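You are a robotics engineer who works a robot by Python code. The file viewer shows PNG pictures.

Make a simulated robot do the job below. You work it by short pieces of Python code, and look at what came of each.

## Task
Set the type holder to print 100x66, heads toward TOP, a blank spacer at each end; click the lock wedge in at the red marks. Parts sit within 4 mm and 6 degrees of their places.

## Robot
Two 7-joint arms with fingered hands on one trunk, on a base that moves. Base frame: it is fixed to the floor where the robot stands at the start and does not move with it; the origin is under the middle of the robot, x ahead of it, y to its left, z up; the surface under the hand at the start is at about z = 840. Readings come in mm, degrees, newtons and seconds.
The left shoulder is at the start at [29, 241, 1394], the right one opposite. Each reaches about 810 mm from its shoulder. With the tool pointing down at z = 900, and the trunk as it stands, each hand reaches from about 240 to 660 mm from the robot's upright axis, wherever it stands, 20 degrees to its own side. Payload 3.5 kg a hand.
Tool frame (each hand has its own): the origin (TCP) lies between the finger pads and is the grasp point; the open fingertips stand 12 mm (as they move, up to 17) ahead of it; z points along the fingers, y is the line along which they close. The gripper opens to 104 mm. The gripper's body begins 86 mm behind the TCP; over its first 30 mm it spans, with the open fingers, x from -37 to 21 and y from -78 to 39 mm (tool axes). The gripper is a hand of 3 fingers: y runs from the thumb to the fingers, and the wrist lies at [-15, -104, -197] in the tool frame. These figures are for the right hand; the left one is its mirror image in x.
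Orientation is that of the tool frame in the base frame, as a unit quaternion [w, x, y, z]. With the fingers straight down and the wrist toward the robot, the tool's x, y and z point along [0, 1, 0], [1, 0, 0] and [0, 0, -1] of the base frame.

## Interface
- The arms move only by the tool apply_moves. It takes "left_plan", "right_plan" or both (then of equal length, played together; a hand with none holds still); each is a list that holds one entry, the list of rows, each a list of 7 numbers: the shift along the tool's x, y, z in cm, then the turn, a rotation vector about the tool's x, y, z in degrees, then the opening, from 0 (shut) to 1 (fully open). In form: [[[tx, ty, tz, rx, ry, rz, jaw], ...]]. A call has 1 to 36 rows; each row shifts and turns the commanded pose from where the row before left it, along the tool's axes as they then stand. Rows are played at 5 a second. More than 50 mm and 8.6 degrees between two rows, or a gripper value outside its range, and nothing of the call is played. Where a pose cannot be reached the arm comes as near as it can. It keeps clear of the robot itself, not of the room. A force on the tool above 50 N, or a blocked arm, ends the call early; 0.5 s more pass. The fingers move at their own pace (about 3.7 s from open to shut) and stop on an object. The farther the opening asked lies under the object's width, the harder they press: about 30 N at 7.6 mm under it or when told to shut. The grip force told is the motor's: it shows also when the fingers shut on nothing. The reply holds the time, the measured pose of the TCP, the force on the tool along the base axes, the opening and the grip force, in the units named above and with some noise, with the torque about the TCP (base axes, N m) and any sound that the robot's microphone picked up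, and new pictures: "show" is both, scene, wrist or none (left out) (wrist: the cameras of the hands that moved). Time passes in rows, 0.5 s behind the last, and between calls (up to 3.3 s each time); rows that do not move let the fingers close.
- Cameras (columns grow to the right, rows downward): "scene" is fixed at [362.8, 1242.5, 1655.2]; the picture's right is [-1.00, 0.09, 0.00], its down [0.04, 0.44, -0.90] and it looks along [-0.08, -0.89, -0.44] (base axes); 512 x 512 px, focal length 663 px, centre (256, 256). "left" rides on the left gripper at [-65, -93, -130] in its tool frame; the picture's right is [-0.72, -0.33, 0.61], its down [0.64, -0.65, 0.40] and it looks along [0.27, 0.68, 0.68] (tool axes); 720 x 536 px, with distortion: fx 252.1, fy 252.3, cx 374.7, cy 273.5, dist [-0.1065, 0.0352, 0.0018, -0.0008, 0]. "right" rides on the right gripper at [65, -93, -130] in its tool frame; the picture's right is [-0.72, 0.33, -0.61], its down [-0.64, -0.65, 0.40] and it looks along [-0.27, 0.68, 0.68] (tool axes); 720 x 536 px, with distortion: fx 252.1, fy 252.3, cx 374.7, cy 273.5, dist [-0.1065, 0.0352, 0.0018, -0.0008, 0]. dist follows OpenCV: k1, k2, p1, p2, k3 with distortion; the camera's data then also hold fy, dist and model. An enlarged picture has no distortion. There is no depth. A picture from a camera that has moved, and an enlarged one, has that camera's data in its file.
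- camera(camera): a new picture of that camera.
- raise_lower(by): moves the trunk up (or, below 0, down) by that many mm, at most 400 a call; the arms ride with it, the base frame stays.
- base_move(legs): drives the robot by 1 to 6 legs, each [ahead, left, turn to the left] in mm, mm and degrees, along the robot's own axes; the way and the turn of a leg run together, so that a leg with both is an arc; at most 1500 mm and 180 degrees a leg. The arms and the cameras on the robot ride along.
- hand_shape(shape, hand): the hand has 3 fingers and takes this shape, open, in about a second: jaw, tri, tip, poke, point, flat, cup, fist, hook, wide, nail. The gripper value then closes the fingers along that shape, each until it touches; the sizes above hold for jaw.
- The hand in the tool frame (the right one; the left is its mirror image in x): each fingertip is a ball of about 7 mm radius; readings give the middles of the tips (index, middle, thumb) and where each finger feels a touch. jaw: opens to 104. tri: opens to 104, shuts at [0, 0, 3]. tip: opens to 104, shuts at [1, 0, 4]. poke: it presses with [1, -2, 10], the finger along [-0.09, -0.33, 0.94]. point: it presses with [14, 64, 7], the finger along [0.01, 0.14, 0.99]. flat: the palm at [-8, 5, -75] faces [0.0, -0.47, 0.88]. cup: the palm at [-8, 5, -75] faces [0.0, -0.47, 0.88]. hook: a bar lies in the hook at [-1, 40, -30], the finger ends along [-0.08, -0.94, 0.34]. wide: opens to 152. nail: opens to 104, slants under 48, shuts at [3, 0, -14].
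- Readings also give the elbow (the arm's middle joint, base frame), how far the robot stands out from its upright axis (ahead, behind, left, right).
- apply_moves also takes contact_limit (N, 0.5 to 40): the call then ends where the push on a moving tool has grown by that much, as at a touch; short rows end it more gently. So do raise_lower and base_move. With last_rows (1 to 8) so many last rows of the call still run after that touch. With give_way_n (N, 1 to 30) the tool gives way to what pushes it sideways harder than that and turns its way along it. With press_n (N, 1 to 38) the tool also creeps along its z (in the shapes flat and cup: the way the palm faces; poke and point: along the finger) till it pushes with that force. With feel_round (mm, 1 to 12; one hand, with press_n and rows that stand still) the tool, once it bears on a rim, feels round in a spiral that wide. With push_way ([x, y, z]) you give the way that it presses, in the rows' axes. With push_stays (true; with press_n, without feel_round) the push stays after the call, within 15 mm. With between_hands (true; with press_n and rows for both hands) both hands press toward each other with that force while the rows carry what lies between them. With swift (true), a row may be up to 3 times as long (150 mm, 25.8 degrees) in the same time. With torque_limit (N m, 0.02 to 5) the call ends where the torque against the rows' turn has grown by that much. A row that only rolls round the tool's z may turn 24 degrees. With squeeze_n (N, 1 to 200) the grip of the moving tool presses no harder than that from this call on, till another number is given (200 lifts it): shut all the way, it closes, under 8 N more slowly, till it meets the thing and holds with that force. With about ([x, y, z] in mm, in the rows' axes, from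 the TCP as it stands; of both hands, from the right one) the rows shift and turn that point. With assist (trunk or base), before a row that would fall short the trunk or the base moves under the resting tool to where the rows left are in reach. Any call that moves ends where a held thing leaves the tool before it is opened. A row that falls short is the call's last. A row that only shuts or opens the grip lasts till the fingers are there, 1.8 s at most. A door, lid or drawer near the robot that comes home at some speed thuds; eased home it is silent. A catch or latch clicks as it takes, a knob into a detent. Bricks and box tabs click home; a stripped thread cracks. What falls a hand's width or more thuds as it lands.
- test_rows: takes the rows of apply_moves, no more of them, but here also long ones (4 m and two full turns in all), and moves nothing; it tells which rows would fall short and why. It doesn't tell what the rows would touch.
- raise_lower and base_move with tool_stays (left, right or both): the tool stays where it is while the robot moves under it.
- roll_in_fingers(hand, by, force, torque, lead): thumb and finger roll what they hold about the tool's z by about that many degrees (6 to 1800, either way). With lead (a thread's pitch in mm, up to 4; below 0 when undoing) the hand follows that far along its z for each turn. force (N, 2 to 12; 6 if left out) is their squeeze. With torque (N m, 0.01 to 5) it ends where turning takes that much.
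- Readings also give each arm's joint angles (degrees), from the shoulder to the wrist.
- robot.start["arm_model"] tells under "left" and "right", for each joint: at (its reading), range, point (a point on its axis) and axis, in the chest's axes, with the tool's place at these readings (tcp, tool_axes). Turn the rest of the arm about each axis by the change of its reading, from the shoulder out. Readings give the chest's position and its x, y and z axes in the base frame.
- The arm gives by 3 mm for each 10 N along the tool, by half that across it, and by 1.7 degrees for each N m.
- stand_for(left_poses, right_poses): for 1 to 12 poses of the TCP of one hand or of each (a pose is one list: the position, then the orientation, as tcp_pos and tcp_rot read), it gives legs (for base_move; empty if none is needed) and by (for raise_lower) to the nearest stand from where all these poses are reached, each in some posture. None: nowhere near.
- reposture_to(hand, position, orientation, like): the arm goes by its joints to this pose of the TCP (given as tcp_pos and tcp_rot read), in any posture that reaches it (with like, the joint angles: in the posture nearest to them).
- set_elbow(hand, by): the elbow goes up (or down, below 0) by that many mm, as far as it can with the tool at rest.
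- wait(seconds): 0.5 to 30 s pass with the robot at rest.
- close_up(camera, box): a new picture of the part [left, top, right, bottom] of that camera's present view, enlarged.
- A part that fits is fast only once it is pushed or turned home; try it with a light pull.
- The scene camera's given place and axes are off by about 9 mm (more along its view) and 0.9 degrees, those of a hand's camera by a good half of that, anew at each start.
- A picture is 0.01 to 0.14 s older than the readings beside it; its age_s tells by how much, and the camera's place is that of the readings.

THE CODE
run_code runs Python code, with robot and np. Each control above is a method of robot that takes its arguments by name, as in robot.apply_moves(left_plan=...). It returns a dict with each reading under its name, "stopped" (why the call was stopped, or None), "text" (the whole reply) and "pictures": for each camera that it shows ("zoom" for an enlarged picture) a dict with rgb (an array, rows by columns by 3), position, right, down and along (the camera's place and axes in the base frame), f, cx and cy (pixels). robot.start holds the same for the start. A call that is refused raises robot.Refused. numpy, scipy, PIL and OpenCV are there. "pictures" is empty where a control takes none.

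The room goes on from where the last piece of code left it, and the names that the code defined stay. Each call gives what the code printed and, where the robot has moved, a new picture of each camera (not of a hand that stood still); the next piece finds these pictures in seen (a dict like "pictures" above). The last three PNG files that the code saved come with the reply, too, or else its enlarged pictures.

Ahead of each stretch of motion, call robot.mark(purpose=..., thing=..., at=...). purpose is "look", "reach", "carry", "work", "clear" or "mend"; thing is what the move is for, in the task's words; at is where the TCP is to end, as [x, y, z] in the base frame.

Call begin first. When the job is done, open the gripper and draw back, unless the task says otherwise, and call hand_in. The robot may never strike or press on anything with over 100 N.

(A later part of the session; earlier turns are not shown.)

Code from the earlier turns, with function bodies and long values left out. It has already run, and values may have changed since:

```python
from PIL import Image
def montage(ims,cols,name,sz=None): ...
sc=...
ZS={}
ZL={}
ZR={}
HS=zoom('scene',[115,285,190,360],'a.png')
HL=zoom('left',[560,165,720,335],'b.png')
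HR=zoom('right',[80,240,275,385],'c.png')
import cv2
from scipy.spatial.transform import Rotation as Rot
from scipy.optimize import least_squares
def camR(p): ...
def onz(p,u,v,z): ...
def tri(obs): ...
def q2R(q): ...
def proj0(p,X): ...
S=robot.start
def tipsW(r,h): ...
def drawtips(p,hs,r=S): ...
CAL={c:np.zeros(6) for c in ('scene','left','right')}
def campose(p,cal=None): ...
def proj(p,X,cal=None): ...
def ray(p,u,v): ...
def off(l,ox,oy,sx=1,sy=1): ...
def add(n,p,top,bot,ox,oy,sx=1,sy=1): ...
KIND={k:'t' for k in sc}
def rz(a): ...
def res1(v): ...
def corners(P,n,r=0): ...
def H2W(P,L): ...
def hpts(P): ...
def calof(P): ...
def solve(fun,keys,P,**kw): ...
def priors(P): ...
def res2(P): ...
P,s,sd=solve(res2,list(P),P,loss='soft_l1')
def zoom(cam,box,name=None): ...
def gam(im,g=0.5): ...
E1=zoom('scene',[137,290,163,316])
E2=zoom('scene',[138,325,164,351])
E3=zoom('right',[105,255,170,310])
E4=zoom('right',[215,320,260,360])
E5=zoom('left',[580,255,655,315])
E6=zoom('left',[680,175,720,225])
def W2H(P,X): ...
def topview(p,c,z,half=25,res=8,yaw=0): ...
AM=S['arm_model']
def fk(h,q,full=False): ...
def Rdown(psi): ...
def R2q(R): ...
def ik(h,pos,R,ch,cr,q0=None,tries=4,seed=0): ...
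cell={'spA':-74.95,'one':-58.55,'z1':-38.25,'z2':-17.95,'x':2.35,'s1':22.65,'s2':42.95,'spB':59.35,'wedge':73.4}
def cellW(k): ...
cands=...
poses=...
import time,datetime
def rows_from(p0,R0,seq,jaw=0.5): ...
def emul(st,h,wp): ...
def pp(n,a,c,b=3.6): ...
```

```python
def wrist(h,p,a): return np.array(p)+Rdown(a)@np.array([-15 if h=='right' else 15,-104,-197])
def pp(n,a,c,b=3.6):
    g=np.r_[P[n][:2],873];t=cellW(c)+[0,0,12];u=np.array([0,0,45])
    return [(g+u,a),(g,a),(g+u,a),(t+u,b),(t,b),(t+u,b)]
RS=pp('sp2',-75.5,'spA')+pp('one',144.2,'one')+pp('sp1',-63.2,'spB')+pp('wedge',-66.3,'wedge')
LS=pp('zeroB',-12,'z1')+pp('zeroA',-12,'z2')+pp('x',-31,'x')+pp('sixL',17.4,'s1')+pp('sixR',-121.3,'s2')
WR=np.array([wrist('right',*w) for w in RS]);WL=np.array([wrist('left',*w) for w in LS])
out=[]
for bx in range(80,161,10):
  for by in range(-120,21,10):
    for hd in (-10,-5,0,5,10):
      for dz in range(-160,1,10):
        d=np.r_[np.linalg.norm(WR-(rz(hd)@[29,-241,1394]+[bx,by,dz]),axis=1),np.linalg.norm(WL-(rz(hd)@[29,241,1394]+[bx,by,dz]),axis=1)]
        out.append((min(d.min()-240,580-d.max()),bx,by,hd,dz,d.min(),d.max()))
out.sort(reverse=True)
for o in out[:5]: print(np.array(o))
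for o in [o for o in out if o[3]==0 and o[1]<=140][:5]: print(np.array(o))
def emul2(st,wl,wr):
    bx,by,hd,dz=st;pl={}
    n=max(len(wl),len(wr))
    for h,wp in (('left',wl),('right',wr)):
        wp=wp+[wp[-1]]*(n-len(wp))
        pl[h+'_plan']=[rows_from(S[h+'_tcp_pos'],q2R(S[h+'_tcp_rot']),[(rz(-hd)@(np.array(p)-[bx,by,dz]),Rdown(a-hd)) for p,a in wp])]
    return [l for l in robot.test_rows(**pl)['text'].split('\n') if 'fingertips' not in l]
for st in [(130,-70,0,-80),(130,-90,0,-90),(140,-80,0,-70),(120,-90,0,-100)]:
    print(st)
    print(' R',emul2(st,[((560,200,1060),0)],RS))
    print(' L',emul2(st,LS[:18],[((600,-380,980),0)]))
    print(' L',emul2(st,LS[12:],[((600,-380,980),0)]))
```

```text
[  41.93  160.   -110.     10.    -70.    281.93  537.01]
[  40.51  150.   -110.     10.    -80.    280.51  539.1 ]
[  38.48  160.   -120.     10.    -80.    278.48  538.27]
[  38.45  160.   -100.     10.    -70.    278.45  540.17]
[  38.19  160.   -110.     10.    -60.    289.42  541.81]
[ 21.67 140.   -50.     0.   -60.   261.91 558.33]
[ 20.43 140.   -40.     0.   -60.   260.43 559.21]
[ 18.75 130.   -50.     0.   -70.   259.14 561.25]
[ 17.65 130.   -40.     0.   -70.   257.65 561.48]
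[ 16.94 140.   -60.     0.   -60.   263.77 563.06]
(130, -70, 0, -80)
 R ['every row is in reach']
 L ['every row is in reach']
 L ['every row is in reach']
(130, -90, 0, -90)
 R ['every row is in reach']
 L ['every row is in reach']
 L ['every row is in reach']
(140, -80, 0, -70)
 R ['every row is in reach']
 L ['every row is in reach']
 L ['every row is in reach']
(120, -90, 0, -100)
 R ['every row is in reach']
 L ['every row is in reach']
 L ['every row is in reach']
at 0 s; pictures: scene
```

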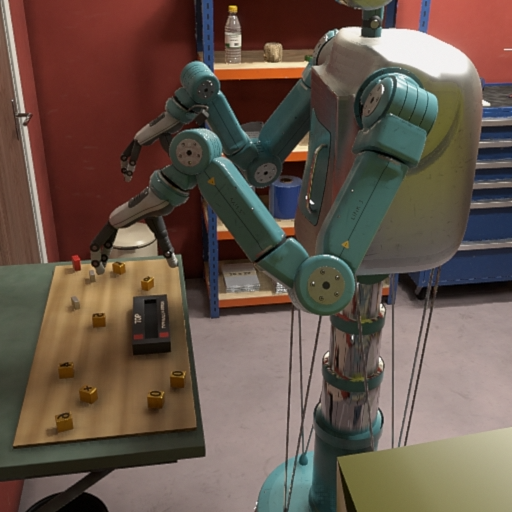

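```python
from scipy.ndimage import map_coordinates,gaussian_filter1d
RND={'t':0.6,'s':0.6,'w':1.2}
FACES=[(0,1),(0,-1),(1,1),(1,-1),(2,1),(2,-1)]
EDG=[(f,g) for i,f in enumerate(FACES) for g in FACES[i+1:] if f[0]!=g[0]]
def box_edge(c,R,d,r,e):
    (a,sa),(b,sb)=EDG[e];k=3-a-b;h=np.array(d)/2-r
    L=np.zeros((2,3));L[:,a]=sa*h[a];L[:,b]=sb*h[b];L[:,k]=[-h[k],h[k]]
    return L@R.T+c
def box_sil(p,c,R,d):
    o=R.T@(campose(p)[0]-c)
    vis=lambda f:o[f[0]]*f[1]>d[f[0]]/2-0.5
    return [e for e,(f,g) in enumerate(EDG) if vis(f)!=vis(g)]
def boxpose(P,n):
    d=P['dim_'+KIND[n]];return np.r_[P[n][:2],P['z0'][0]+d[2]/2],rz(P[n][2]),d
def lab(p):
    if '_lab' not in p: p['_lab']=cv2.GaussianBlur(cv2.cvtColor(gam(p['rgb'],0.8).astype('f4')/255,cv2.COLOR_RGB2Lab),(0,0),1.0)
    return p['_lab']
def edge_px(p,AB,c,r,cal=None):
    uv,dd=proj(p,np.vstack([AB,c]),cal);t=uv[1]-uv[0];ln=np.linalg.norm(t);t=t/ln;n=np.array([-t[1],t[0]])
    if n@(uv[2]-uv[0])>0:n=-n
    o,R=campose(p,cal);N=np.cross(AB[0]-o,AB[1]-o);N/=np.linalg.norm(N)
    if N@(c-o)>0:N=-N
    uv2,_=proj(p,AB+N*r,cal);uv3,_=proj(p,AB+N*(r+1),cal)
    return uv2,n,float(np.mean((uv3-uv2)@n))
def find_edge(p,AB,c,r,wmm,minfrac=0.3,gmin=0.6):
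    uv,n,ppm=edge_px(p,AB,c,r);H,W=p['rgb'].shape[:2];ln=np.linalg.norm(uv[1]-uv[0])
    w=max(4,int(wmm*ppm));ts=np.linspace(.08,.92,int(np.clip(ln/4,8,400)));Q=uv[0]+np.outer(ts,uv[1]-uv[0])
    ok=(Q[:,0]>w)&(Q[:,0]<W-w)&(Q[:,1]>w)&(Q[:,1]<H-w);Q=Q[ok];ts=ts[ok]
    if len(Q)<6: return None
    s=np.arange(-w,w+.01,.5);XY=Q[:,None,:]+s[None,:,None]*n-0.5;L=lab(p)
    pr=np.stack([map_coordinates(L[...,k],[XY[...,1],XY[...,0]],order=1) for k in range(3)],-1)
    g=np.linalg.norm(gaussian_filter1d(pr,2,axis=1,order=1,mode='nearest'),axis=2)*2
    gw=g*np.exp(-.5*(s/(0.8*w))**2);i=gw.argmax(1);o=s[i];gv=g[np.arange(len(i)),i]
    val=(gv>gmin)&(i>0)&(i<len(s)-1);tt=(ts-ts.mean())*ln
    if val.sum()<5: return None
    best=None;idx=np.where(val)[0];rng=np.random.default_rng(0);tol=max(0.8,0.06*ppm)
    for _ in range(80):
        a,b=rng.choice(idx,2,replace=False);m=(o[a]-o[b])/(tt[a]-tt[b])
        if abs(m)>0.2: continue
        inl=val&(np.abs(o-o[a]-m*(tt-tt[a]))<tol)
        if best is None or inl.sum()>best.sum(): best=inl
    if best is None or best.sum()<max(5,minfrac*len(Q)): return None
    cf=np.polyfit(tt[best],o[best],1);j=np.where(best)[0];j=j[[int(.15*len(j)),int(np.ceil(.85*len(j)))-1]]
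    return Q[j]+np.outer(np.polyval(cf,tt[j]),n),best.sum()/len(Q)
def edge_res(p,AB,c,r,uv,o,R):
    N=np.cross(AB[0]-o,AB[1]-o);N/=np.linalg.norm(N)
    if N@(c-o)>0:N=-N
    D=np.c_[(uv[:,0]-p['cx'])/p['f'],(uv[:,1]-p['cy'])/p['f'],np.ones(len(uv))]@R.T
    D/=np.linalg.norm(D,axis=1)[:,None]
    t=AB[1]-AB[0];t=t/np.linalg.norm(t);m=np.cross(N,t)
    return (D@N)*(m@(AB[0]-o))/(D@m)-r
def hold_edge(P,e):
    hp=np.array(list(hpts(P).values()));q=[[0,1,3,2],[4,5,6,7],[8,9,10,11]][e//4]
    return hp[[q[e%4],q[(e+1)%4]]],hp[q].mean(0),0.
def geom(P,n,e):
    if n=='hold': return hold_edge(P,e)
    c,R,d=boxpose(P,n);r=RND[KIND[n]];return box_edge(c,R,d,r,e),c,r
def hold_sil(p):
    o=W2H(P,campose(p)[0])[0];W,L=P['hdim'][:2]
    return [e for e,v in enumerate([o[1]<L/2,o[0]>-W/2,o[1]>-L/2,o[0]<W/2]) if v]+list(range(4,12))
def observe(p,n,wmm):
    out=[]
    for e in (hold_sil(p) if n=='hold' else box_sil(p,*boxpose(P,n))):
        AB,c,r=geom(P,n,e)
        if proj(p,AB)[1].min()<15: continue
        f=find_edge(p,AB,c,r,wmm)
        if f: out.append((p,n,e,f[0]))
    return out
def overlay(p,obs,g=0.7):
    im=gam(p['rgb'],g).copy()
    for q,n,e,uv in obs:
        if q is p:
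            a,_,_=edge_px(p,*geom(P,n,e));cv2.line(im,tuple(int(v) for v in a[0]),tuple(int(v) for v in a[1]),(0,255,0),1)
            for u in uv: cv2.circle(im,tuple(int(v) for v in u),3,(0,0,255),-1)
    return im
VIEWS=[(p,n) for d in (ZS,ZL,ZR) for n,p in d.items()]+[(p,'hold') for p in (HS,HL,HR,E1,E2,E3,E4,E5,E6)]
def resE(P,obs):
    cal=calof(P);cp={};gc={};r=[]
    for p,n,e,uv in obs:
        if id(p) not in cp: cp[id(p)]=campose(p,cal)
        if (n,e) not in gc: gc[n,e]=geom(P,n,e)
        r.append(edge_res(p,*gc[n,e],uv,*cp[id(p)])/0.2)
    return np.concatenate(r)
t0=time.time()
OBS=[o for p,n in VIEWS for o in observe(p,n,1.3)];print(len(OBS))
P,s,sd=solve(lambda Q:np.r_[resE(Q,OBS),priors(Q)],list(P),P,loss='soft_l1',max_nfev=15)
CAL.update(calof(P))
for k in P: print(k,P[k],sd[k])
print(np.sqrt(np.mean(s.fun**2)),np.abs(s.fun).max(),time.time()-t0)
montage([overlay(p,OBS) for p in (ZS['wedge'],ZL['sp1'],ZR['sixR'],ZL['x'],E3,HS)],3,'a.png')
print([p['position'] for p in ZL.values()])
```

```text
223
cal_scene [  6.59  -0.82 -16.5   -0.4    0.47  -0.25] [2.2  0.88 2.71 0.03 0.1  0.06]
cal_left [ 4.41  0.94  0.27 -0.06 -0.02 -0.45] [0.55 0.48 0.64 0.09 0.08 0.07]
cal_right [ 2.07  1.03  6.98 -0.48  0.59 -0.27] [0.47 0.5  0.71 0.11 0.06 0.07]
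z0 [849.44] [0.96]
dim_t [27.48 19.53 25.44] [0.08 0.07 0.1 ]
dim_s [27.46 11.72 21.5 ] [0.15 0.09 0.14]
dim_w [26.69 15.26 33.27] [0.32 0.14 0.2 ]
one [ 561.12 -282.71  -36.28] [1.01 0.8  0.49]
sixR [ 483.34 -193.     58.81] [0.81 0.62 0.52]
five [582.64 -32.28   3.4 ] [0.75 0.41 0.37]
four [626.17 150.55   3.66] [0.76 0.45 0.35]
x [572.66 230.52 -30.87] [0.69 0.5  0.42]
sixL [605.29 306.31  17.69] [0.79 0.64 0.34]
zeroA [444.9  256.67 -12.41] [0.57 0.52 0.5 ]
zeroB [404.21 198.56 -12.04] [0.51 0.47 0.46]
sp1 [ 647.18 -116.96  -63.94] [0.92 0.56 0.33]
sp2 [ 624.48 -247.48  -75.27] [1.04 0.76 0.4 ]
wedge [ 672.29 -309.51  -65.48] [1.19 0.91 0.42]
hold [466.22  -9.71   3.64 877.14] [0.59 0.38 0.11 0.9 ]
hdim [ 79.47 199.45  17.9   36.07  65.03  81.2 ] [0.21 0.41 0.06 0.08 0.15 0.18]
0.7537736625563222 5.23904109893934 20.28048276901245
[array([ 365. ,  200.5, 1283.3]), array([ 365. ,  200.5, 1283.3]), array([ 365. ,  200.5, 1283.3]), array([ 365. ,  200.5, 1283.3]), array([ 365. ,  200.5, 1283.3]), array([ 365. ,  200.5, 1283.3]), array([ 365. ,  200.5, 1283.3])]
at 0 s; pictures: none, as the robot has not moved
```

View /workdir/runs/start0/a.png

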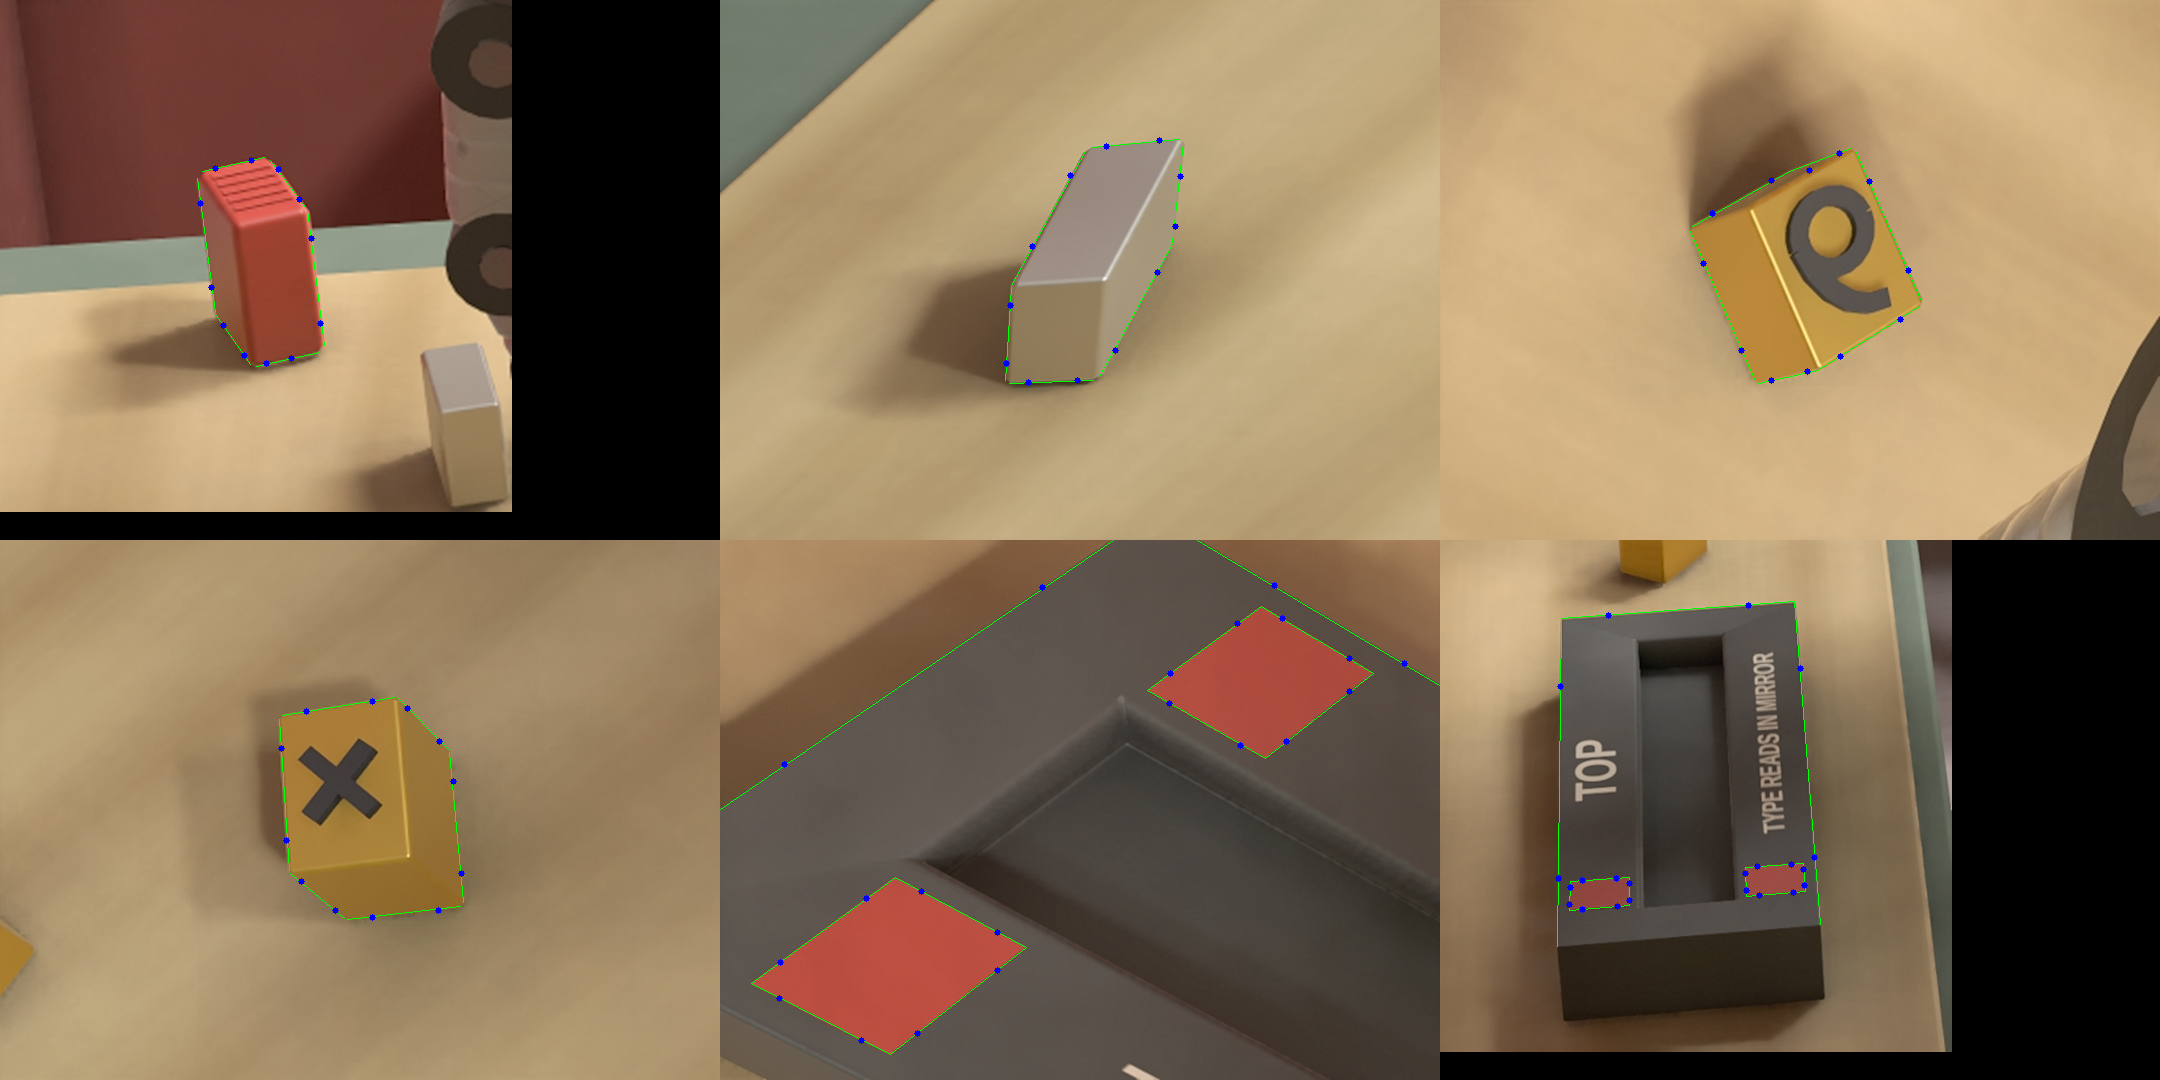

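```python
robot.mark(purpose='reach',thing='blank spacer',at=[574,-193,1087])
r=robot.base_move(legs=[[130,-67,0]]);print(r['stopped'],r['robot x, y, heading'])
if not r['stopped']:
    r=robot.raise_lower(by=-80);print(r['stopped'])
    r=robot.hand_shape(shape='tip',hand='right')
    r=robot.hand_shape(shape='tip',hand='left')
print(r['text']);LAST=r
```

```text
None [129.1, -66.4, -0.3]
None
clock: 5.4
left_tcp_pos: [586.7, 196.7, 1072.2]
left_tcp_rot: [0.0, 0.708, 0.707, 0.0]
left_wrist_force: [0.3, -0.2, 0.1]
left_moment: [0.02, -0.01, 0.0]
left_opening: 98.0
left_gripper_force: 0.3
left_shape: tip
left_fingertips: [[-0.1, 57.7, 2.3], [9.3, -2.5, -45.5], [-0.2, -58.9, 2.5]]
left_joint angles: [27.5, 30.1, -10.5, 125.3, 26.9, -103.7, 25.5]
left_elbow: [305.0, 319.3, 1083.7]
right_tcp_pos: [573.1, -194.1, 1086.5]
right_tcp_rot: [-0.001, 0.707, 0.707, 0.0]
right_wrist_force: [0.0, -0.7, -0.3]
right_moment: [-0.02, -0.02, 0.01]
right_opening: 97.7
right_gripper_force: 0.1
right_shape: tip
right_fingertips: [[-0.4, 57.5, 2.5], [-9.3, -4.1, -47.7], [0.3, -60.1, 2.7]]
right_joint angles: [38.0, 14.6, -32.3, 125.6, 12.2, -115.2, 38.8]
right_elbow: [358.4, -370.0, 1083.3]
trunk travel left (down, up): [-408.0, 346.0]
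robot x, y, heading: [129.4, -66.5, -0.3]
stands out: [525.0, 240.0, 458.0, 368.0]
chest position: [150.5, -66.9, 1313.7]
chest axes: [[0.9983, 0.0, -0.0574], [0.0, 1.0, 0.0], [0.0574, 0.0, 0.9983]]
at 6 s; pictures: scene, right, left
```

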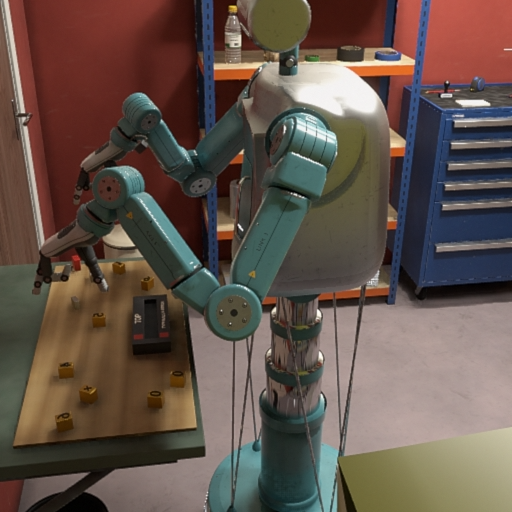

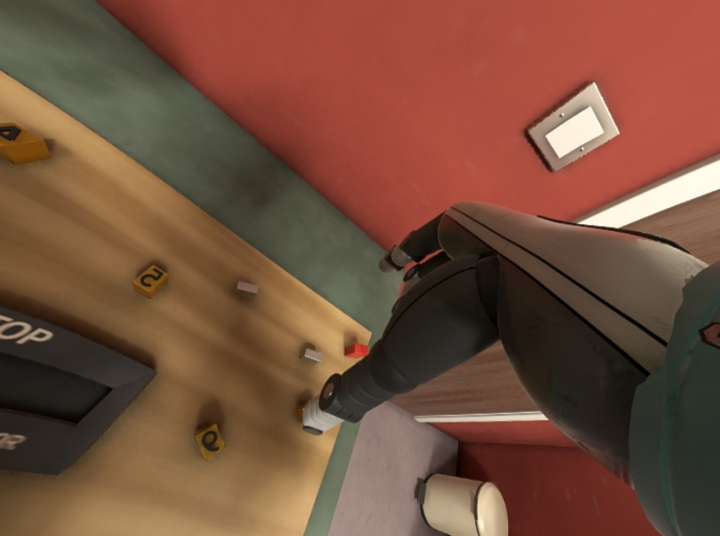

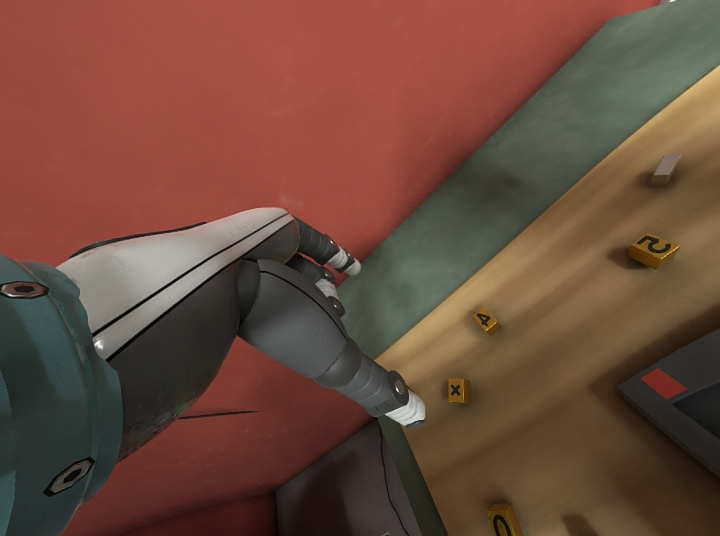

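```python
def rawpic(cam):
    p=robot.camera(camera=cam)['pictures'][cam];p['cam']=cam;return p
def projraw(p,X):
    o,R=campose(p);c=(np.atleast_2d(X)-o)@R
    if p.get('dist') is None: return proj(p,X)
    K=np.array([[p['f'],0,p['cx']],[0,p['fy'],p['cy']],[0,0,1]])
    return cv2.projectPoints(c,np.zeros(3),np.zeros(3),K,np.array(p['dist']))[0][:,0],c[:,2]
def zoomat(raw,X,m=0.35,mn=40):
    uv,d=projraw(raw,X);H,W=raw['rgb'].shape[:2]
    if d.min()<20: return None
    lo,hi=uv.min(0),uv.max(0);c=(lo+hi)/2;s=np.maximum((hi-lo)*(1+2*m),mn)
    if not(0<c[0]<W and 0<c[1]<H): return None
    return zoom(raw['cam'],[max(0,c[0]-s[0]/2),max(0,c[1]-s[1]/2),min(W,c[0]+s[0]/2),min(H,c[1]+s[1]/2)])
def shoot(cam,ns):
    raw=rawpic(cam);V=[]
    for n in ns:
        if n=='holdL': X=H2W(P,[[40,100,0],[-40,100,0],[40,60,0],[-40,60,0]]);p=zoomat(raw,X,0.05);n='hold'
        elif n=='holdR': X=H2W(P,[[40,-100,0],[-40,-100,0],[40,-60,0],[-40,-60,0]]);p=zoomat(raw,X,0.05);n='hold'
        elif n=='holdLf': X=H2W(P,[[40,100,0],[10,100,0],[40,50,0],[10,50,0]]);p=zoomat(raw,X,0.05);n='hold'
        else: p=zoomat(raw,corners(P,n))
        if p is not None: V.append((p,n))
        else: print('not in view',cam,n)
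    return V
def show(V,obs,name,cols=4,w=480):
    montage([Image.fromarray(overlay(p,obs)).resize((w,int(w*p['rgb'].shape[0]/p['rgb'].shape[1])),Image.LANCZOS) for p,n in V],cols,name)
V1=shoot('right',['five','sp1','sp2','wedge','sixR','holdR'])+shoot('left',['five','sp1','four','x','holdLf'])
O1=[o for p,n in V1 for o in observe(p,n,2.0)]
show(V1,O1,'a.png')
for p,n in V1: print(p['cam'],n,resE(P,[o for o in O1 if o[0] is p])*0.2)
```

```text
right five [-0.74 -0.78 -0.59 -0.57  0.87  0.87  1.04  1.08  0.57  0.63 -0.07 -0.14]
right sp1 [-0.09 -0.09 -0.24 -0.26 -1.24 -0.56  0.84  0.87 -0.71 -0.71  0.61  0.56]
right sp2 [ 0.41  0.4  -0.06 -0.06 -0.41 -0.38  0.45  0.42 -0.94 -0.96  0.67  0.69]
right wedge [ 0.73  0.75 -0.02 -0.01 -0.06 -0.06  0.39  0.32 -0.25 -0.34  0.68  0.78]
right sixR [-1.12 -1.15 -0.28 -0.31  0.67  0.69 -0.76 -0.75 -0.76 -0.61]
right hold [ 1.45  1.44 -0.98 -0.95]
left five [-1.76 -1.75 -1.66 -1.72  1.82  1.83 -0.17 -0.11  0.15  0.07]
left sp1 [ 0.    0.85 -0.83 -0.88 -1.7  -1.68  0.77  0.78 -1.8  -1.76  1.3   0.16]
left four [ 0.42  0.52 -1.79 -1.69 -0.01 -0.19  1.82  1.83 -0.41 -0.56  0.39  0.46]
left x [-0.74 -0.73 -1.03 -1.04  0.96  1.07  0.91  0.92 -1.59 -1.47  1.7   1.69]
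left hold [-1.47 -1.47 -1.61 -1.65  0.35  0.35  1.55  1.52 -0.42 -0.43]
at 14 s; pictures: a.png
```

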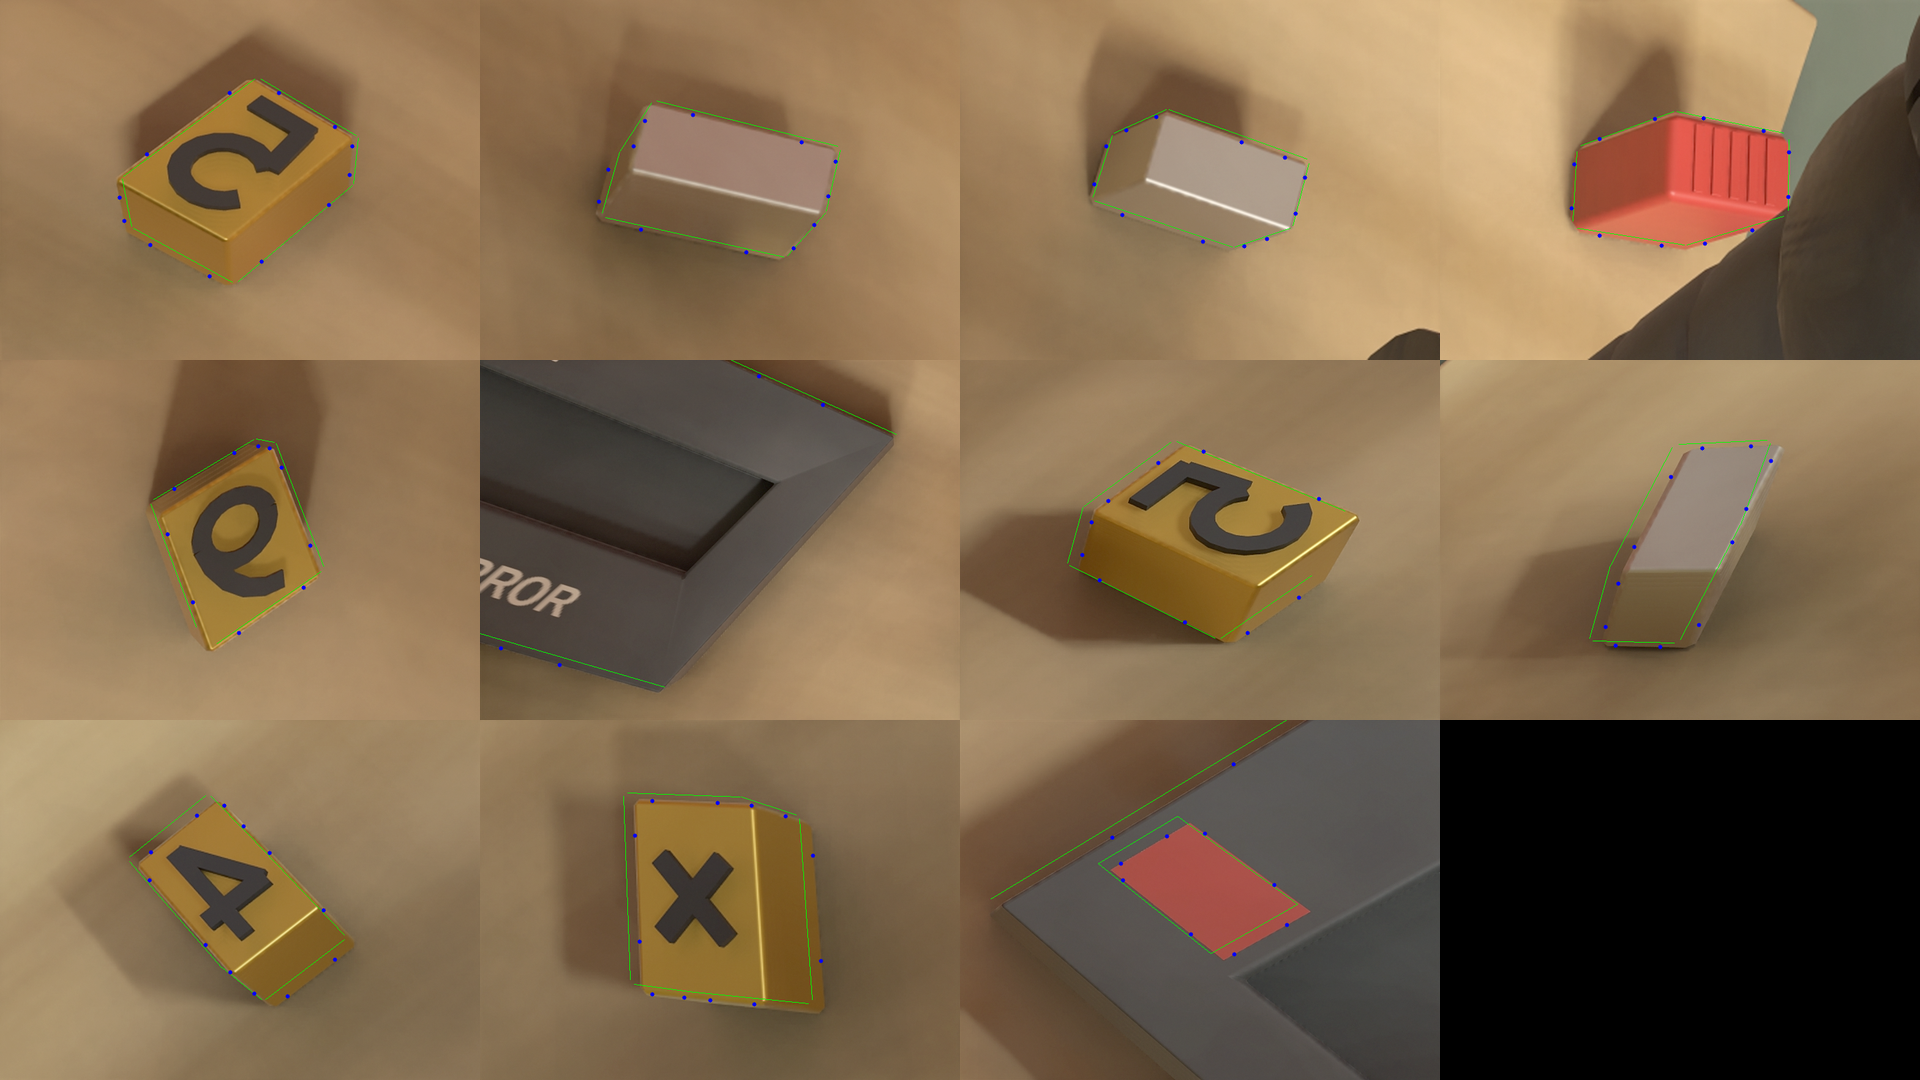

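```python
print([tuple(p['position']) for p,n in V1][:7],[tuple(p['along']) for p,n in V1][:3])
for p,n in VIEWS: p['st']=None if p['cam']=='scene' else 'st0'+p['cam']
NST=[0]
def station(V):
    NST[0]+=1
    for p,n in V:
        p['st']=None if p['cam']=='scene' else 'st%d%s'%(NST[0],p['cam'])
        if p['st']: P[p['st']]=np.zeros(6)
P['st0left']=np.zeros(6);P['st0right']=np.zeros(6);P['odo']=np.zeros(3)
station(V1)
def rv(v):
    v=np.radians(v);th=np.sqrt(v@v)
    if th<1e-12: return np.eye(3)
    k=v/th;K=np.array([[0,-k[2],k[1]],[k[2],0,-k[0]],[-k[1],k[0],0]]);return np.eye(3)+np.sin(th)*K+(1-np.cos(th))*K@K
def campose(p,cal=None,Q=None):
    Q=Q or P
    c=cal[p['cam']] if cal else Q['cal_'+p['cam']]
    if '_R' not in p: p['_R']=camR(p)
    R=p['_R'];o=np.array(p['position'])+R@c[:3];R=R@rv(c[3:])
    st=p.get('st')
    if st:
        o=o+Q[st][:3];R=rv(Q[st][3:])@R
        if st.startswith('st0'):
            Z=rz(Q['odo'][2]);o=Z@o+[Q['odo'][0],Q['odo'][1],0];R=Z@R
    return o,R
def make_res(obs):
    pk={};gk={};pi=[];gi=[];D=[]
    for p,n,e,uv in obs:
        key=(p['cam'],p.get('st'),tuple(p['position']),tuple(p['along']))
        pi+=[pk.setdefault(key,(len(pk),p))[0]]*2;gi+=[gk.setdefault((n,e),len(gk))]*2
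        D.append(np.c_[(uv[:,0]-p['cx'])/p['f'],(uv[:,1]-p['cy'])/p['f'],np.ones(2)])
    D=np.vstack(D);D/=np.linalg.norm(D,axis=1)[:,None];pi=np.array(pi);gi=np.array(gi);cache={}
    def f(Q):
        cp=[campose(p,None,Q) for _,p in pk.values()];o=np.array([c[0] for c in cp])[pi];R=np.array([c[1] for c in cp])[pi]
        G=[]
        for n,e in gk:
            sig=(n,e,Q[n].tobytes(),Q['hdim'].tobytes() if n=='hold' else Q['z0'].tobytes()+Q['dim_'+KIND[n]].tobytes())
            if sig not in cache: cache[sig]=geom(Q,n,e)
            G.append(cache[sig])
        AB=np.array([g[0] for g in G])[gi];c=np.array([g[1] for g in G])[gi];r=np.array([g[2] for g in G])[gi]
        N=np.cross(AB[:,0]-o,AB[:,1]-o);N/=np.linalg.norm(N,axis=1)[:,None];N*=-np.sign((N*(c-o)).sum(1))[:,None]
        Dw=np.einsum('nij,nj->ni',R,D);t=AB[:,1]-AB[:,0];m=np.cross(N,t)
        return ((Dw*N).sum(1)*(m*(AB[:,0]-o)).sum(1)/(Dw*m).sum(1)-r)/0.15
    return f
def allpri(Q):
    return np.r_[priors(Q),Q['odo']/[1.5,1.5,.2],np.concatenate([Q[k]/[.25,.25,.25,.04,.04,.04] for k in Q if k.startswith('st')])]
def BA(verbose=True):
    global P
    f=make_res(OBS)
    P,s,sd=solve(lambda Q:np.r_[f(Q),allpri(Q)],list(P),P,loss='cauchy',f_scale=2.0,max_nfev=25,x_scale='jac')
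    CAL.update(calof(P))
    for k in P:
        if verbose or not(k.startswith('st')or k in sc): print(k,P[k],sd[k])
    print('med',np.median(np.abs(f(P)))*.15)
OBS0=list(OBS);OBS=OBS0+O1;t0=time.time()
BA(False)
VIEWS+=V1
OBS=[o for p,n in VIEWS for o in observe(p,n,0.8)]
print('---');BA();print(time.time()-t0)
```

```text
[(np.float64(480.1), np.float64(-130.1), np.float64(1217.0)), (np.float64(480.2), np.float64(-130.1), np.float64(1217.0)), (np.float64(480.2), np.float64(-130.1), np.float64(1217.0)), (np.float64(480.1), np.float64(-130.1), np.float64(1217.0)), (np.float64(480.2), np.float64(-130.1), np.float64(1217.0)), (np.float64(480.2), np.float64(-130.1), np.float64(1217.0)), (np.float64(493.7), np.float64(132.3), np.float64(1202.5))] [(np.float64(0.6841), np.float64(-0.2676), np.float64(-0.6785)), (np.float64(0.6841), np.float64(-0.2676), np.float64(-0.6785)), (np.float64(0.6841), np.float64(-0.2676), np.float64(-0.6785))]
cal_scene [  8.74  -1.74 -16.93  -0.43   0.4   -0.31] [2.19 0.7  2.72 0.02 0.09 0.05]
cal_left [ 4.55  0.47  0.78 -0.1  -0.12 -0.48] [0.48 0.44 0.59 0.08 0.07 0.07]
cal_right [ 1.84  1.55  8.36 -0.35  0.63 -0.26] [0.45 0.43 0.73 0.09 0.06 0.07]
z0 [848.65] [1.]
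dim_t [27.52 19.55 25.5 ] [0.07 0.05 0.08]
dim_s [27.65 11.62 21.4 ] [0.1  0.06 0.1 ]
dim_w [26.96 15.41 33.19] [0.19 0.1  0.16]
hold [466.07 -10.4    3.72 876.34] [0.48 0.52 0.1  0.95]
hdim [ 79.63 199.42  17.92  36.09  65.02  81.19] [0.18 0.41 0.05 0.08 0.14 0.17]
odo [-1.3  -0.92  0.03] [0.48 0.51 0.04]
med 0.05818541358059527
---
cal_scene [  9.    -1.87 -17.28  -0.44   0.39  -0.32] [2.19 0.69 2.7  0.02 0.09 0.05]
cal_left [ 4.7   0.4   0.57 -0.12 -0.17 -0.48] [0.48 0.44 0.61 0.08 0.07 0.07]
cal_right [ 1.9   1.75  8.53 -0.31  0.61 -0.25] [0.45 0.41 0.73 0.09 0.06 0.07]
z0 [848.61] [0.99]
dim_t [27.56 19.57 25.49] [0.06 0.05 0.08]
dim_s [27.73 11.66 21.34] [0.09 0.06 0.1 ]
dim_w [26.91 15.48 33.17] [0.19 0.09 0.15]
one [ 561.61 -282.96  -36.15] [0.83 0.75 0.37]
sixR [ 483.66 -193.4    59.09] [0.66 0.67 0.32]
five [582.82 -32.67   3.6 ] [0.58 0.43 0.23]
four [626.03 150.42   3.7 ] [0.59 0.48 0.21]
x [572.3  230.34 -30.74] [0.57 0.59 0.26]
sixL [604.88 306.37  17.78] [0.66 0.71 0.25]
zeroA [444.3  256.24 -12.23] [0.57 0.67 0.36]
zeroB [403.67 197.98 -12.07] [0.53 0.64 0.32]
sp1 [ 647.53 -117.2   -63.69] [0.73 0.48 0.22]
sp2 [ 625.01 -247.74  -74.98] [0.85 0.67 0.26]
wedge [ 673.01 -309.69  -65.62] [0.99 0.78 0.28]
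hold [466.17 -10.37   3.74 876.25] [0.48 0.52 0.1  0.94]
hdim [ 79.69 199.48  17.92  36.11  65.01  81.22] [0.18 0.41 0.05 0.08 0.14 0.17]
st0left [ 0.05 -0.21 -0.15 -0.    0.03 -0.  ] [0.24 0.29 0.27 0.03 0.05 0.03]
st0right [-0.08  0.18  0.08  0.01  0.01  0.02] [0.25 0.27 0.22 0.04 0.04 0.04]
odo [-1.32 -0.86  0.02] [0.51 0.52 0.04]
st1right [-0.01 -0.09 -0.23 -0.01  0.   -0.01] [0.24 0.24 0.24 0.04 0.04 0.04]
st1left [ 0.05  0.1   0.43 -0.   -0.08  0.  ] [0.24 0.25 0.35 0.03 0.09 0.03]
med 0.0501000763372807
3.7991483211517334
at 14 s; pictures: none, as the robot has not moved
```

```python
def cur(h,r=None):
    r=r or LAST;R=q2R(r[h+'_tcp_rot']);return np.array(r[h+'_tcp_pos'],float),R,np.degrees(np.arctan2(R[1,1],R[0,1]))
def sstep(t): t=np.clip(t,0,1);return t*t*(3-2*t)
from scipy.interpolate import BSpline
def curve(ctrl,a0,a1,yw=(0,1)):
    ctrl=np.array(ctrl,float);k=min(3,len(ctrl)-1);n=len(ctrl)
    kn=np.r_[np.zeros(k),np.linspace(0,1,n-k+1),np.ones(k)]
    X=BSpline(kn,ctrl,k)(np.linspace(0,1,600));s=np.r_[0,np.cumsum(np.linalg.norm(np.diff(X,axis=0),axis=1))]
    u=s/max(s[-1],1e-6);t=np.clip((u-yw[0])/(yw[1]-yw[0]),0,1)
    return X,a0+(a1-a0)*(0.5*t+0.5*sstep(t))
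def cost(c,v=32,w=7.5):
    X,A=c;return np.r_[0,np.cumsum(((np.linalg.norm(np.diff(X,axis=0),axis=1)/v)**4+(np.diff(A)/w)**4)**.25+1e-9)]
def nrows(c,v=32): return int(np.ceil(cost(c,v)[-1]+3.0))
def sample(c,n=None,v=32):
    X,A=c;s=cost(c,v);n=n or nrows(c,v);i=np.arange(n)+.5
    sp=np.minimum(1,np.minimum(i/2.5,(n-i)/3.5));u=np.cumsum(sp)/sp.sum()*s[-1]
    return [(np.array([np.interp(t,s,X[:,k]) for k in range(3)]),Rdown(np.interp(t,s,A))) for t in u]
CMD={h:cur(h)[:2] for h in ('left','right')}
def brief(r,hs):
    print('t',r.get('clock'),'stopped:',r['stopped'])
    for l in r['text'].split('\n'):
        if any(l.startswith(h+'_') for h in hs) and not any(k in l for k in('_shape','_tcp_rot')): print('  ',l)
        elif not l.startswith(('left_','right_','clock','trunk','robot x','stands','chest axes')): print('  *',l)
    for h in hs:
        p,R,a=cur(h,r);print('  ',h,'yaw %.2f'%a,'tilt',np.degrees(R[:2,2]),'cmd err',p-CMD[h][0])
def play(seqs,jaws,test=False,**kw):
    global LAST
    pl={h+'_plan':[rows_from(*CMD[h],s,jaws[h])] for h,s in seqs.items()}
    t=robot.test_rows(**pl)['text']
    if test or not t.startswith('every row'):
        print(t);return None
    r=robot.apply_moves(**pl,**kw);LAST=r
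    for h,s in seqs.items(): CMD[h]=cur(h)[:2] if (r['stopped'] or 'press_n' in kw or 'give_way_n' in kw) else s[-1]
    brief(r,list(seqs));return r
UP=np.array([0,0,1.])
def ztop(n): return P['z0'][0]+P['dim_'+KIND[n]][2]
p0,R0,a0=cur('right');g=np.r_[P['sp2'][:2],ztop('sp2')+24]
seq=sample(curve([p0,p0+[25,-25,-60],g+UP*60,g],a0,P['sp2'][2],(0,.92)));print(len(seq))
robot.mark(purpose='reach',thing='blank spacer',at=[float(g[0]),float(g[1]),float(ztop('sp2'))])
r=play({'right':seq},{'right':0.42})
```

```text
14
t 18.1 stopped: None
   right_tcp_pos: [625.6, -247.9, 893.9]
   right_wrist_force: [-1.1, 0.5, 0.5]
   right_moment: [0.0, -0.02, 0.05]
   right_opening: 43.8
   right_gripper_force: 0.0
   right_fingertips: [[0.1, 28.7, 3.9], [-9.3, -4.1, -47.7], [-0.8, -31.0, 3.1]]
   right_joint angles: [32.5, -2.2, -29.3, 74.8, -25.5, -107.8, 94.4]
   right_elbow: [338.7, -282.6, 1061.3]
  * right joints allow a turn about the tool's z of: [60.0, -210.0]
  * chest position: [150.4, -66.9, 1314.2]
   right yaw -74.94 tilt [ 0.03 -0.23] cmd err [ 0.59 -0.16 -0.05]
at 18 s; pictures: scene, right
```

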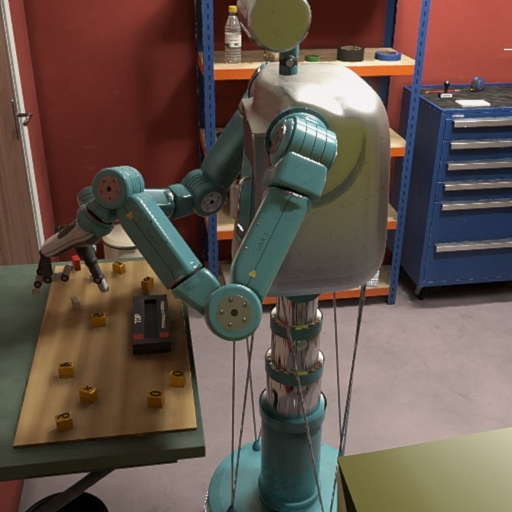

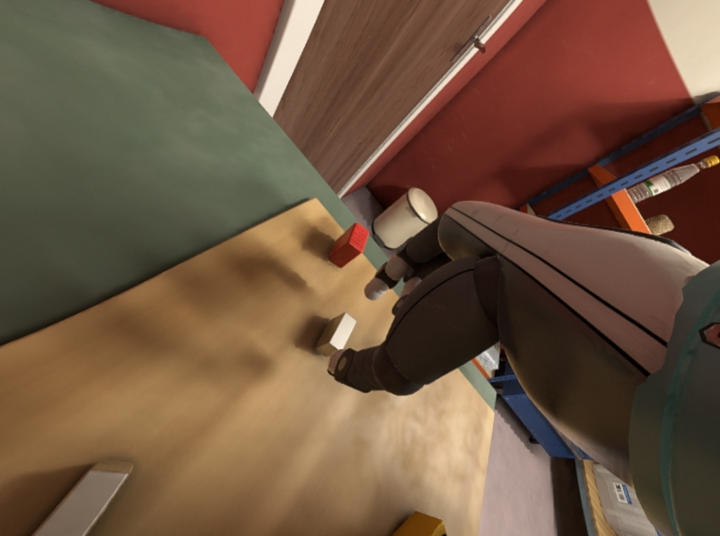

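```python
def survey(V,w=2.0,name='a.png',verbose=False):
    global OBS,VIEWS
    station(V);O=[o for p,n in V for o in observe(p,n,w)]
    for p,n in V:
        oo=[o for o in O if o[0] is p]
        if oo: print(p['cam'],n,make_res(oo)(P)*.15)
    base=list(OBS);OBS=base+O
    import io,contextlib
    with contextlib.redirect_stdout(io.StringIO()): BA(False)
    O=[o for p,n in V for o in observe(p,n,0.8)];OBS=base+O;VIEWS+=V;BA(verbose)
    for k in {n for p,n in V}|{p['st'] for p,n in V if p['st']}: print(k,P[k])
    show(V,O,name,cols=min(3,len(V)),w=600)
V2=shoot('right',['sp2','wedge'])+[(zoom('right',[20,445,150,536]),'sp1')]
survey(V2)
T=zoom('right',[300,260,420,390],'b.png')
```

```text
right sp2 [ 0.87  0.85 -0.93 -0.9   0.8   0.8   1.62  1.52 -1.62 -1.51]
right wedge [ 1.3   1.26 -0.41 -0.36 -1.12 -1.09  0.27  0.27  1.49  1.42 -1.27 -1.18]
right sp1 [ 1.36  1.44 -1.47 -1.45  0.   -0.    1.02  1.01 -1.39 -1.38]
cal_scene [ 10.8   -1.41 -18.29  -0.44   0.31  -0.36] [1.64 0.64 1.76 0.02 0.06 0.04]
cal_left [ 4.81  0.32  1.06 -0.18 -0.2  -0.55] [0.44 0.38 0.55 0.07 0.06 0.06]
cal_right [ 2.31  1.6   9.47 -0.28  0.55 -0.35] [0.35 0.32 0.42 0.06 0.06 0.06]
z0 [847.63] [0.54]
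dim_t [27.6  19.59 25.53] [0.04 0.04 0.06]
dim_s [27.77 11.72 21.34] [0.08 0.05 0.09]
dim_w [26.84 15.53 33.3 ] [0.16 0.07 0.13]
hold [466.6  -10.62   3.83 875.32] [0.34 0.38 0.07 0.53]
hdim [ 79.8  199.78  17.94  36.16  65.11  81.34] [0.12 0.24 0.04 0.05 0.1  0.11]
odo [-1.64 -0.85  0.01] [0.44 0.5  0.04]
med 0.054658320548058956
sp1 [ 648.37 -117.34  -63.61]
st2right [-0.04 -0.14  0.09  0.01  0.03  0.03]
wedge [ 674.18 -310.04  -65.56]
sp2 [ 626.02 -248.04  -75.02]
at 24 s; pictures: a.png, b.png
```

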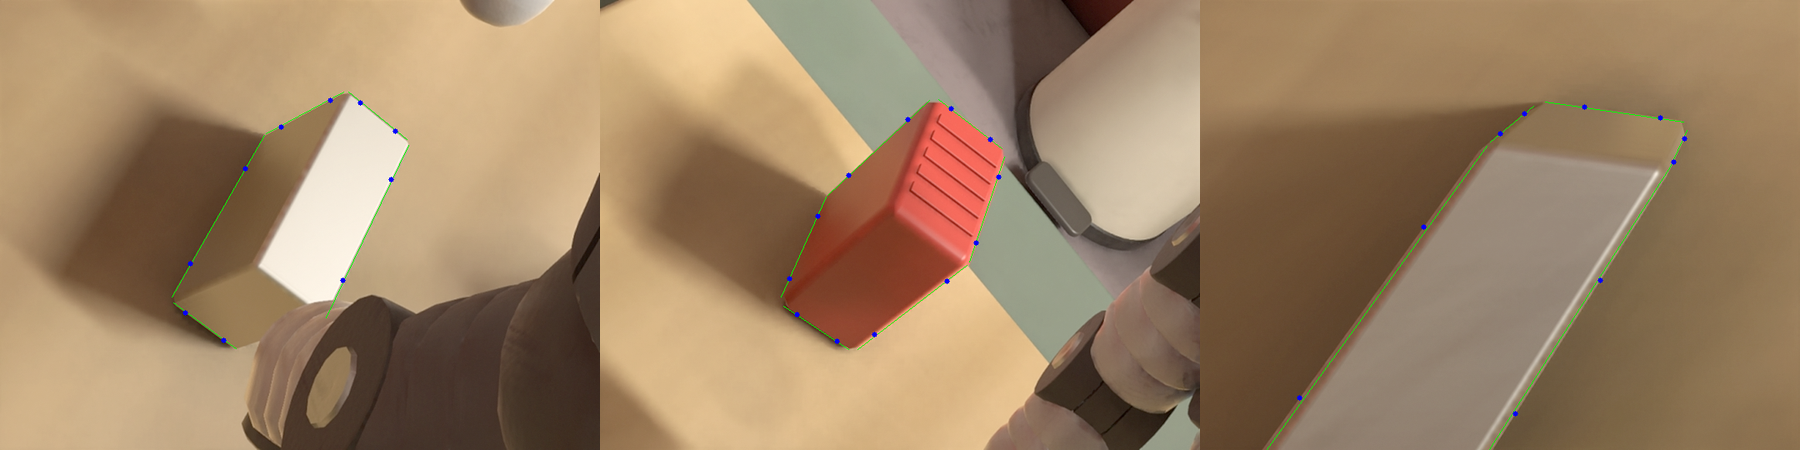

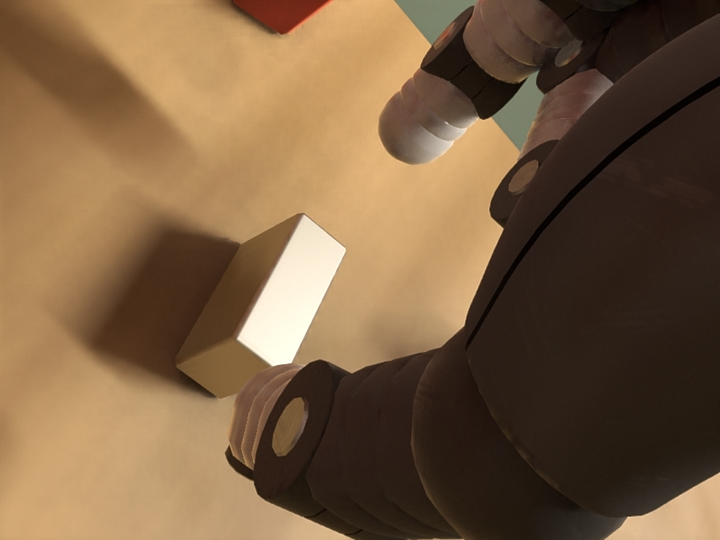

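```python
def line(h,p1,a1,fr):
    p0,R0=CMD[h];R1=Rdown(a1) if np.isscalar(a1) else a1;w=Rot.from_matrix(R0.T@R1).as_rotvec();out=[]
    for f in fr:
        fx=min(1,f*2.0)
        out.append((p0+(np.array(p1)-p0)*[fx,fx,f],R0@Rot.from_rotvec(w*fx).as_matrix()))
    return out
TIPMID=np.array([0,-0.8,3.6])
def grasp(h,n,a,under,jaw=0.42,sq=8):
    R=Rdown(a);g=np.r_[P[n][:2],ztop(n)-under]-R@TIPMID
    err=cur(h)[0]-CMD[h][0]
    robot.mark(purpose='reach',thing=THING[n],at=[float(x) for x in g])
    seq=line(h,g-err,a,[.15,.45,.75,.93,1]);seq+=[seq[-1]]*3
    return play({h:seq},{h:[jaw]*6+[0,0]},squeeze_n=sq)
THING={'sp1':'blank spacer','sp2':'blank spacer','wedge':'lock wedge','one':'type 1','zeroA':'type 0','zeroB':'type 0','x':'type x','sixL':'type 6','sixR':'type 6'}
r=grasp('right','sp2',P['sp2'][2],3.6)
```

```text
t 28.0 stopped: None
   right_tcp_pos: [627.3, -249.4, 868.6]
   right_wrist_force: [0.3, -0.2, 0.0]
   right_mean force: [0.09, 0.03, 0.1]
   right_moment: [-0.02, 0.0, 0.04]
   right_opening: 22.9
   right_gripper_force: 7.5
   right_fingertips: [[0.1, 18.1, 3.3], [-9.0, -3.0, -54.0], [0.2, -20.3, 2.8]]
   right_touch: [[-0.3, 13.1, 3.6], -, [0.0, -15.3, 2.4]]
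   right_joint angles: [33.2, -0.5, -32.9, 70.5, -21.4, -104.7, 99.1]
   right_elbow: [341.7, -289.3, 1064.2]
  * right joints allow a turn about the tool's z of: [50.0, -200.0]
  * chest position: [150.5, -66.9, 1313.8]
   right yaw -74.83 tilt [-0.1  -0.13] cmd err [ 1.67 -0.75 -0.42]
at 28 s; pictures: scene, right
```

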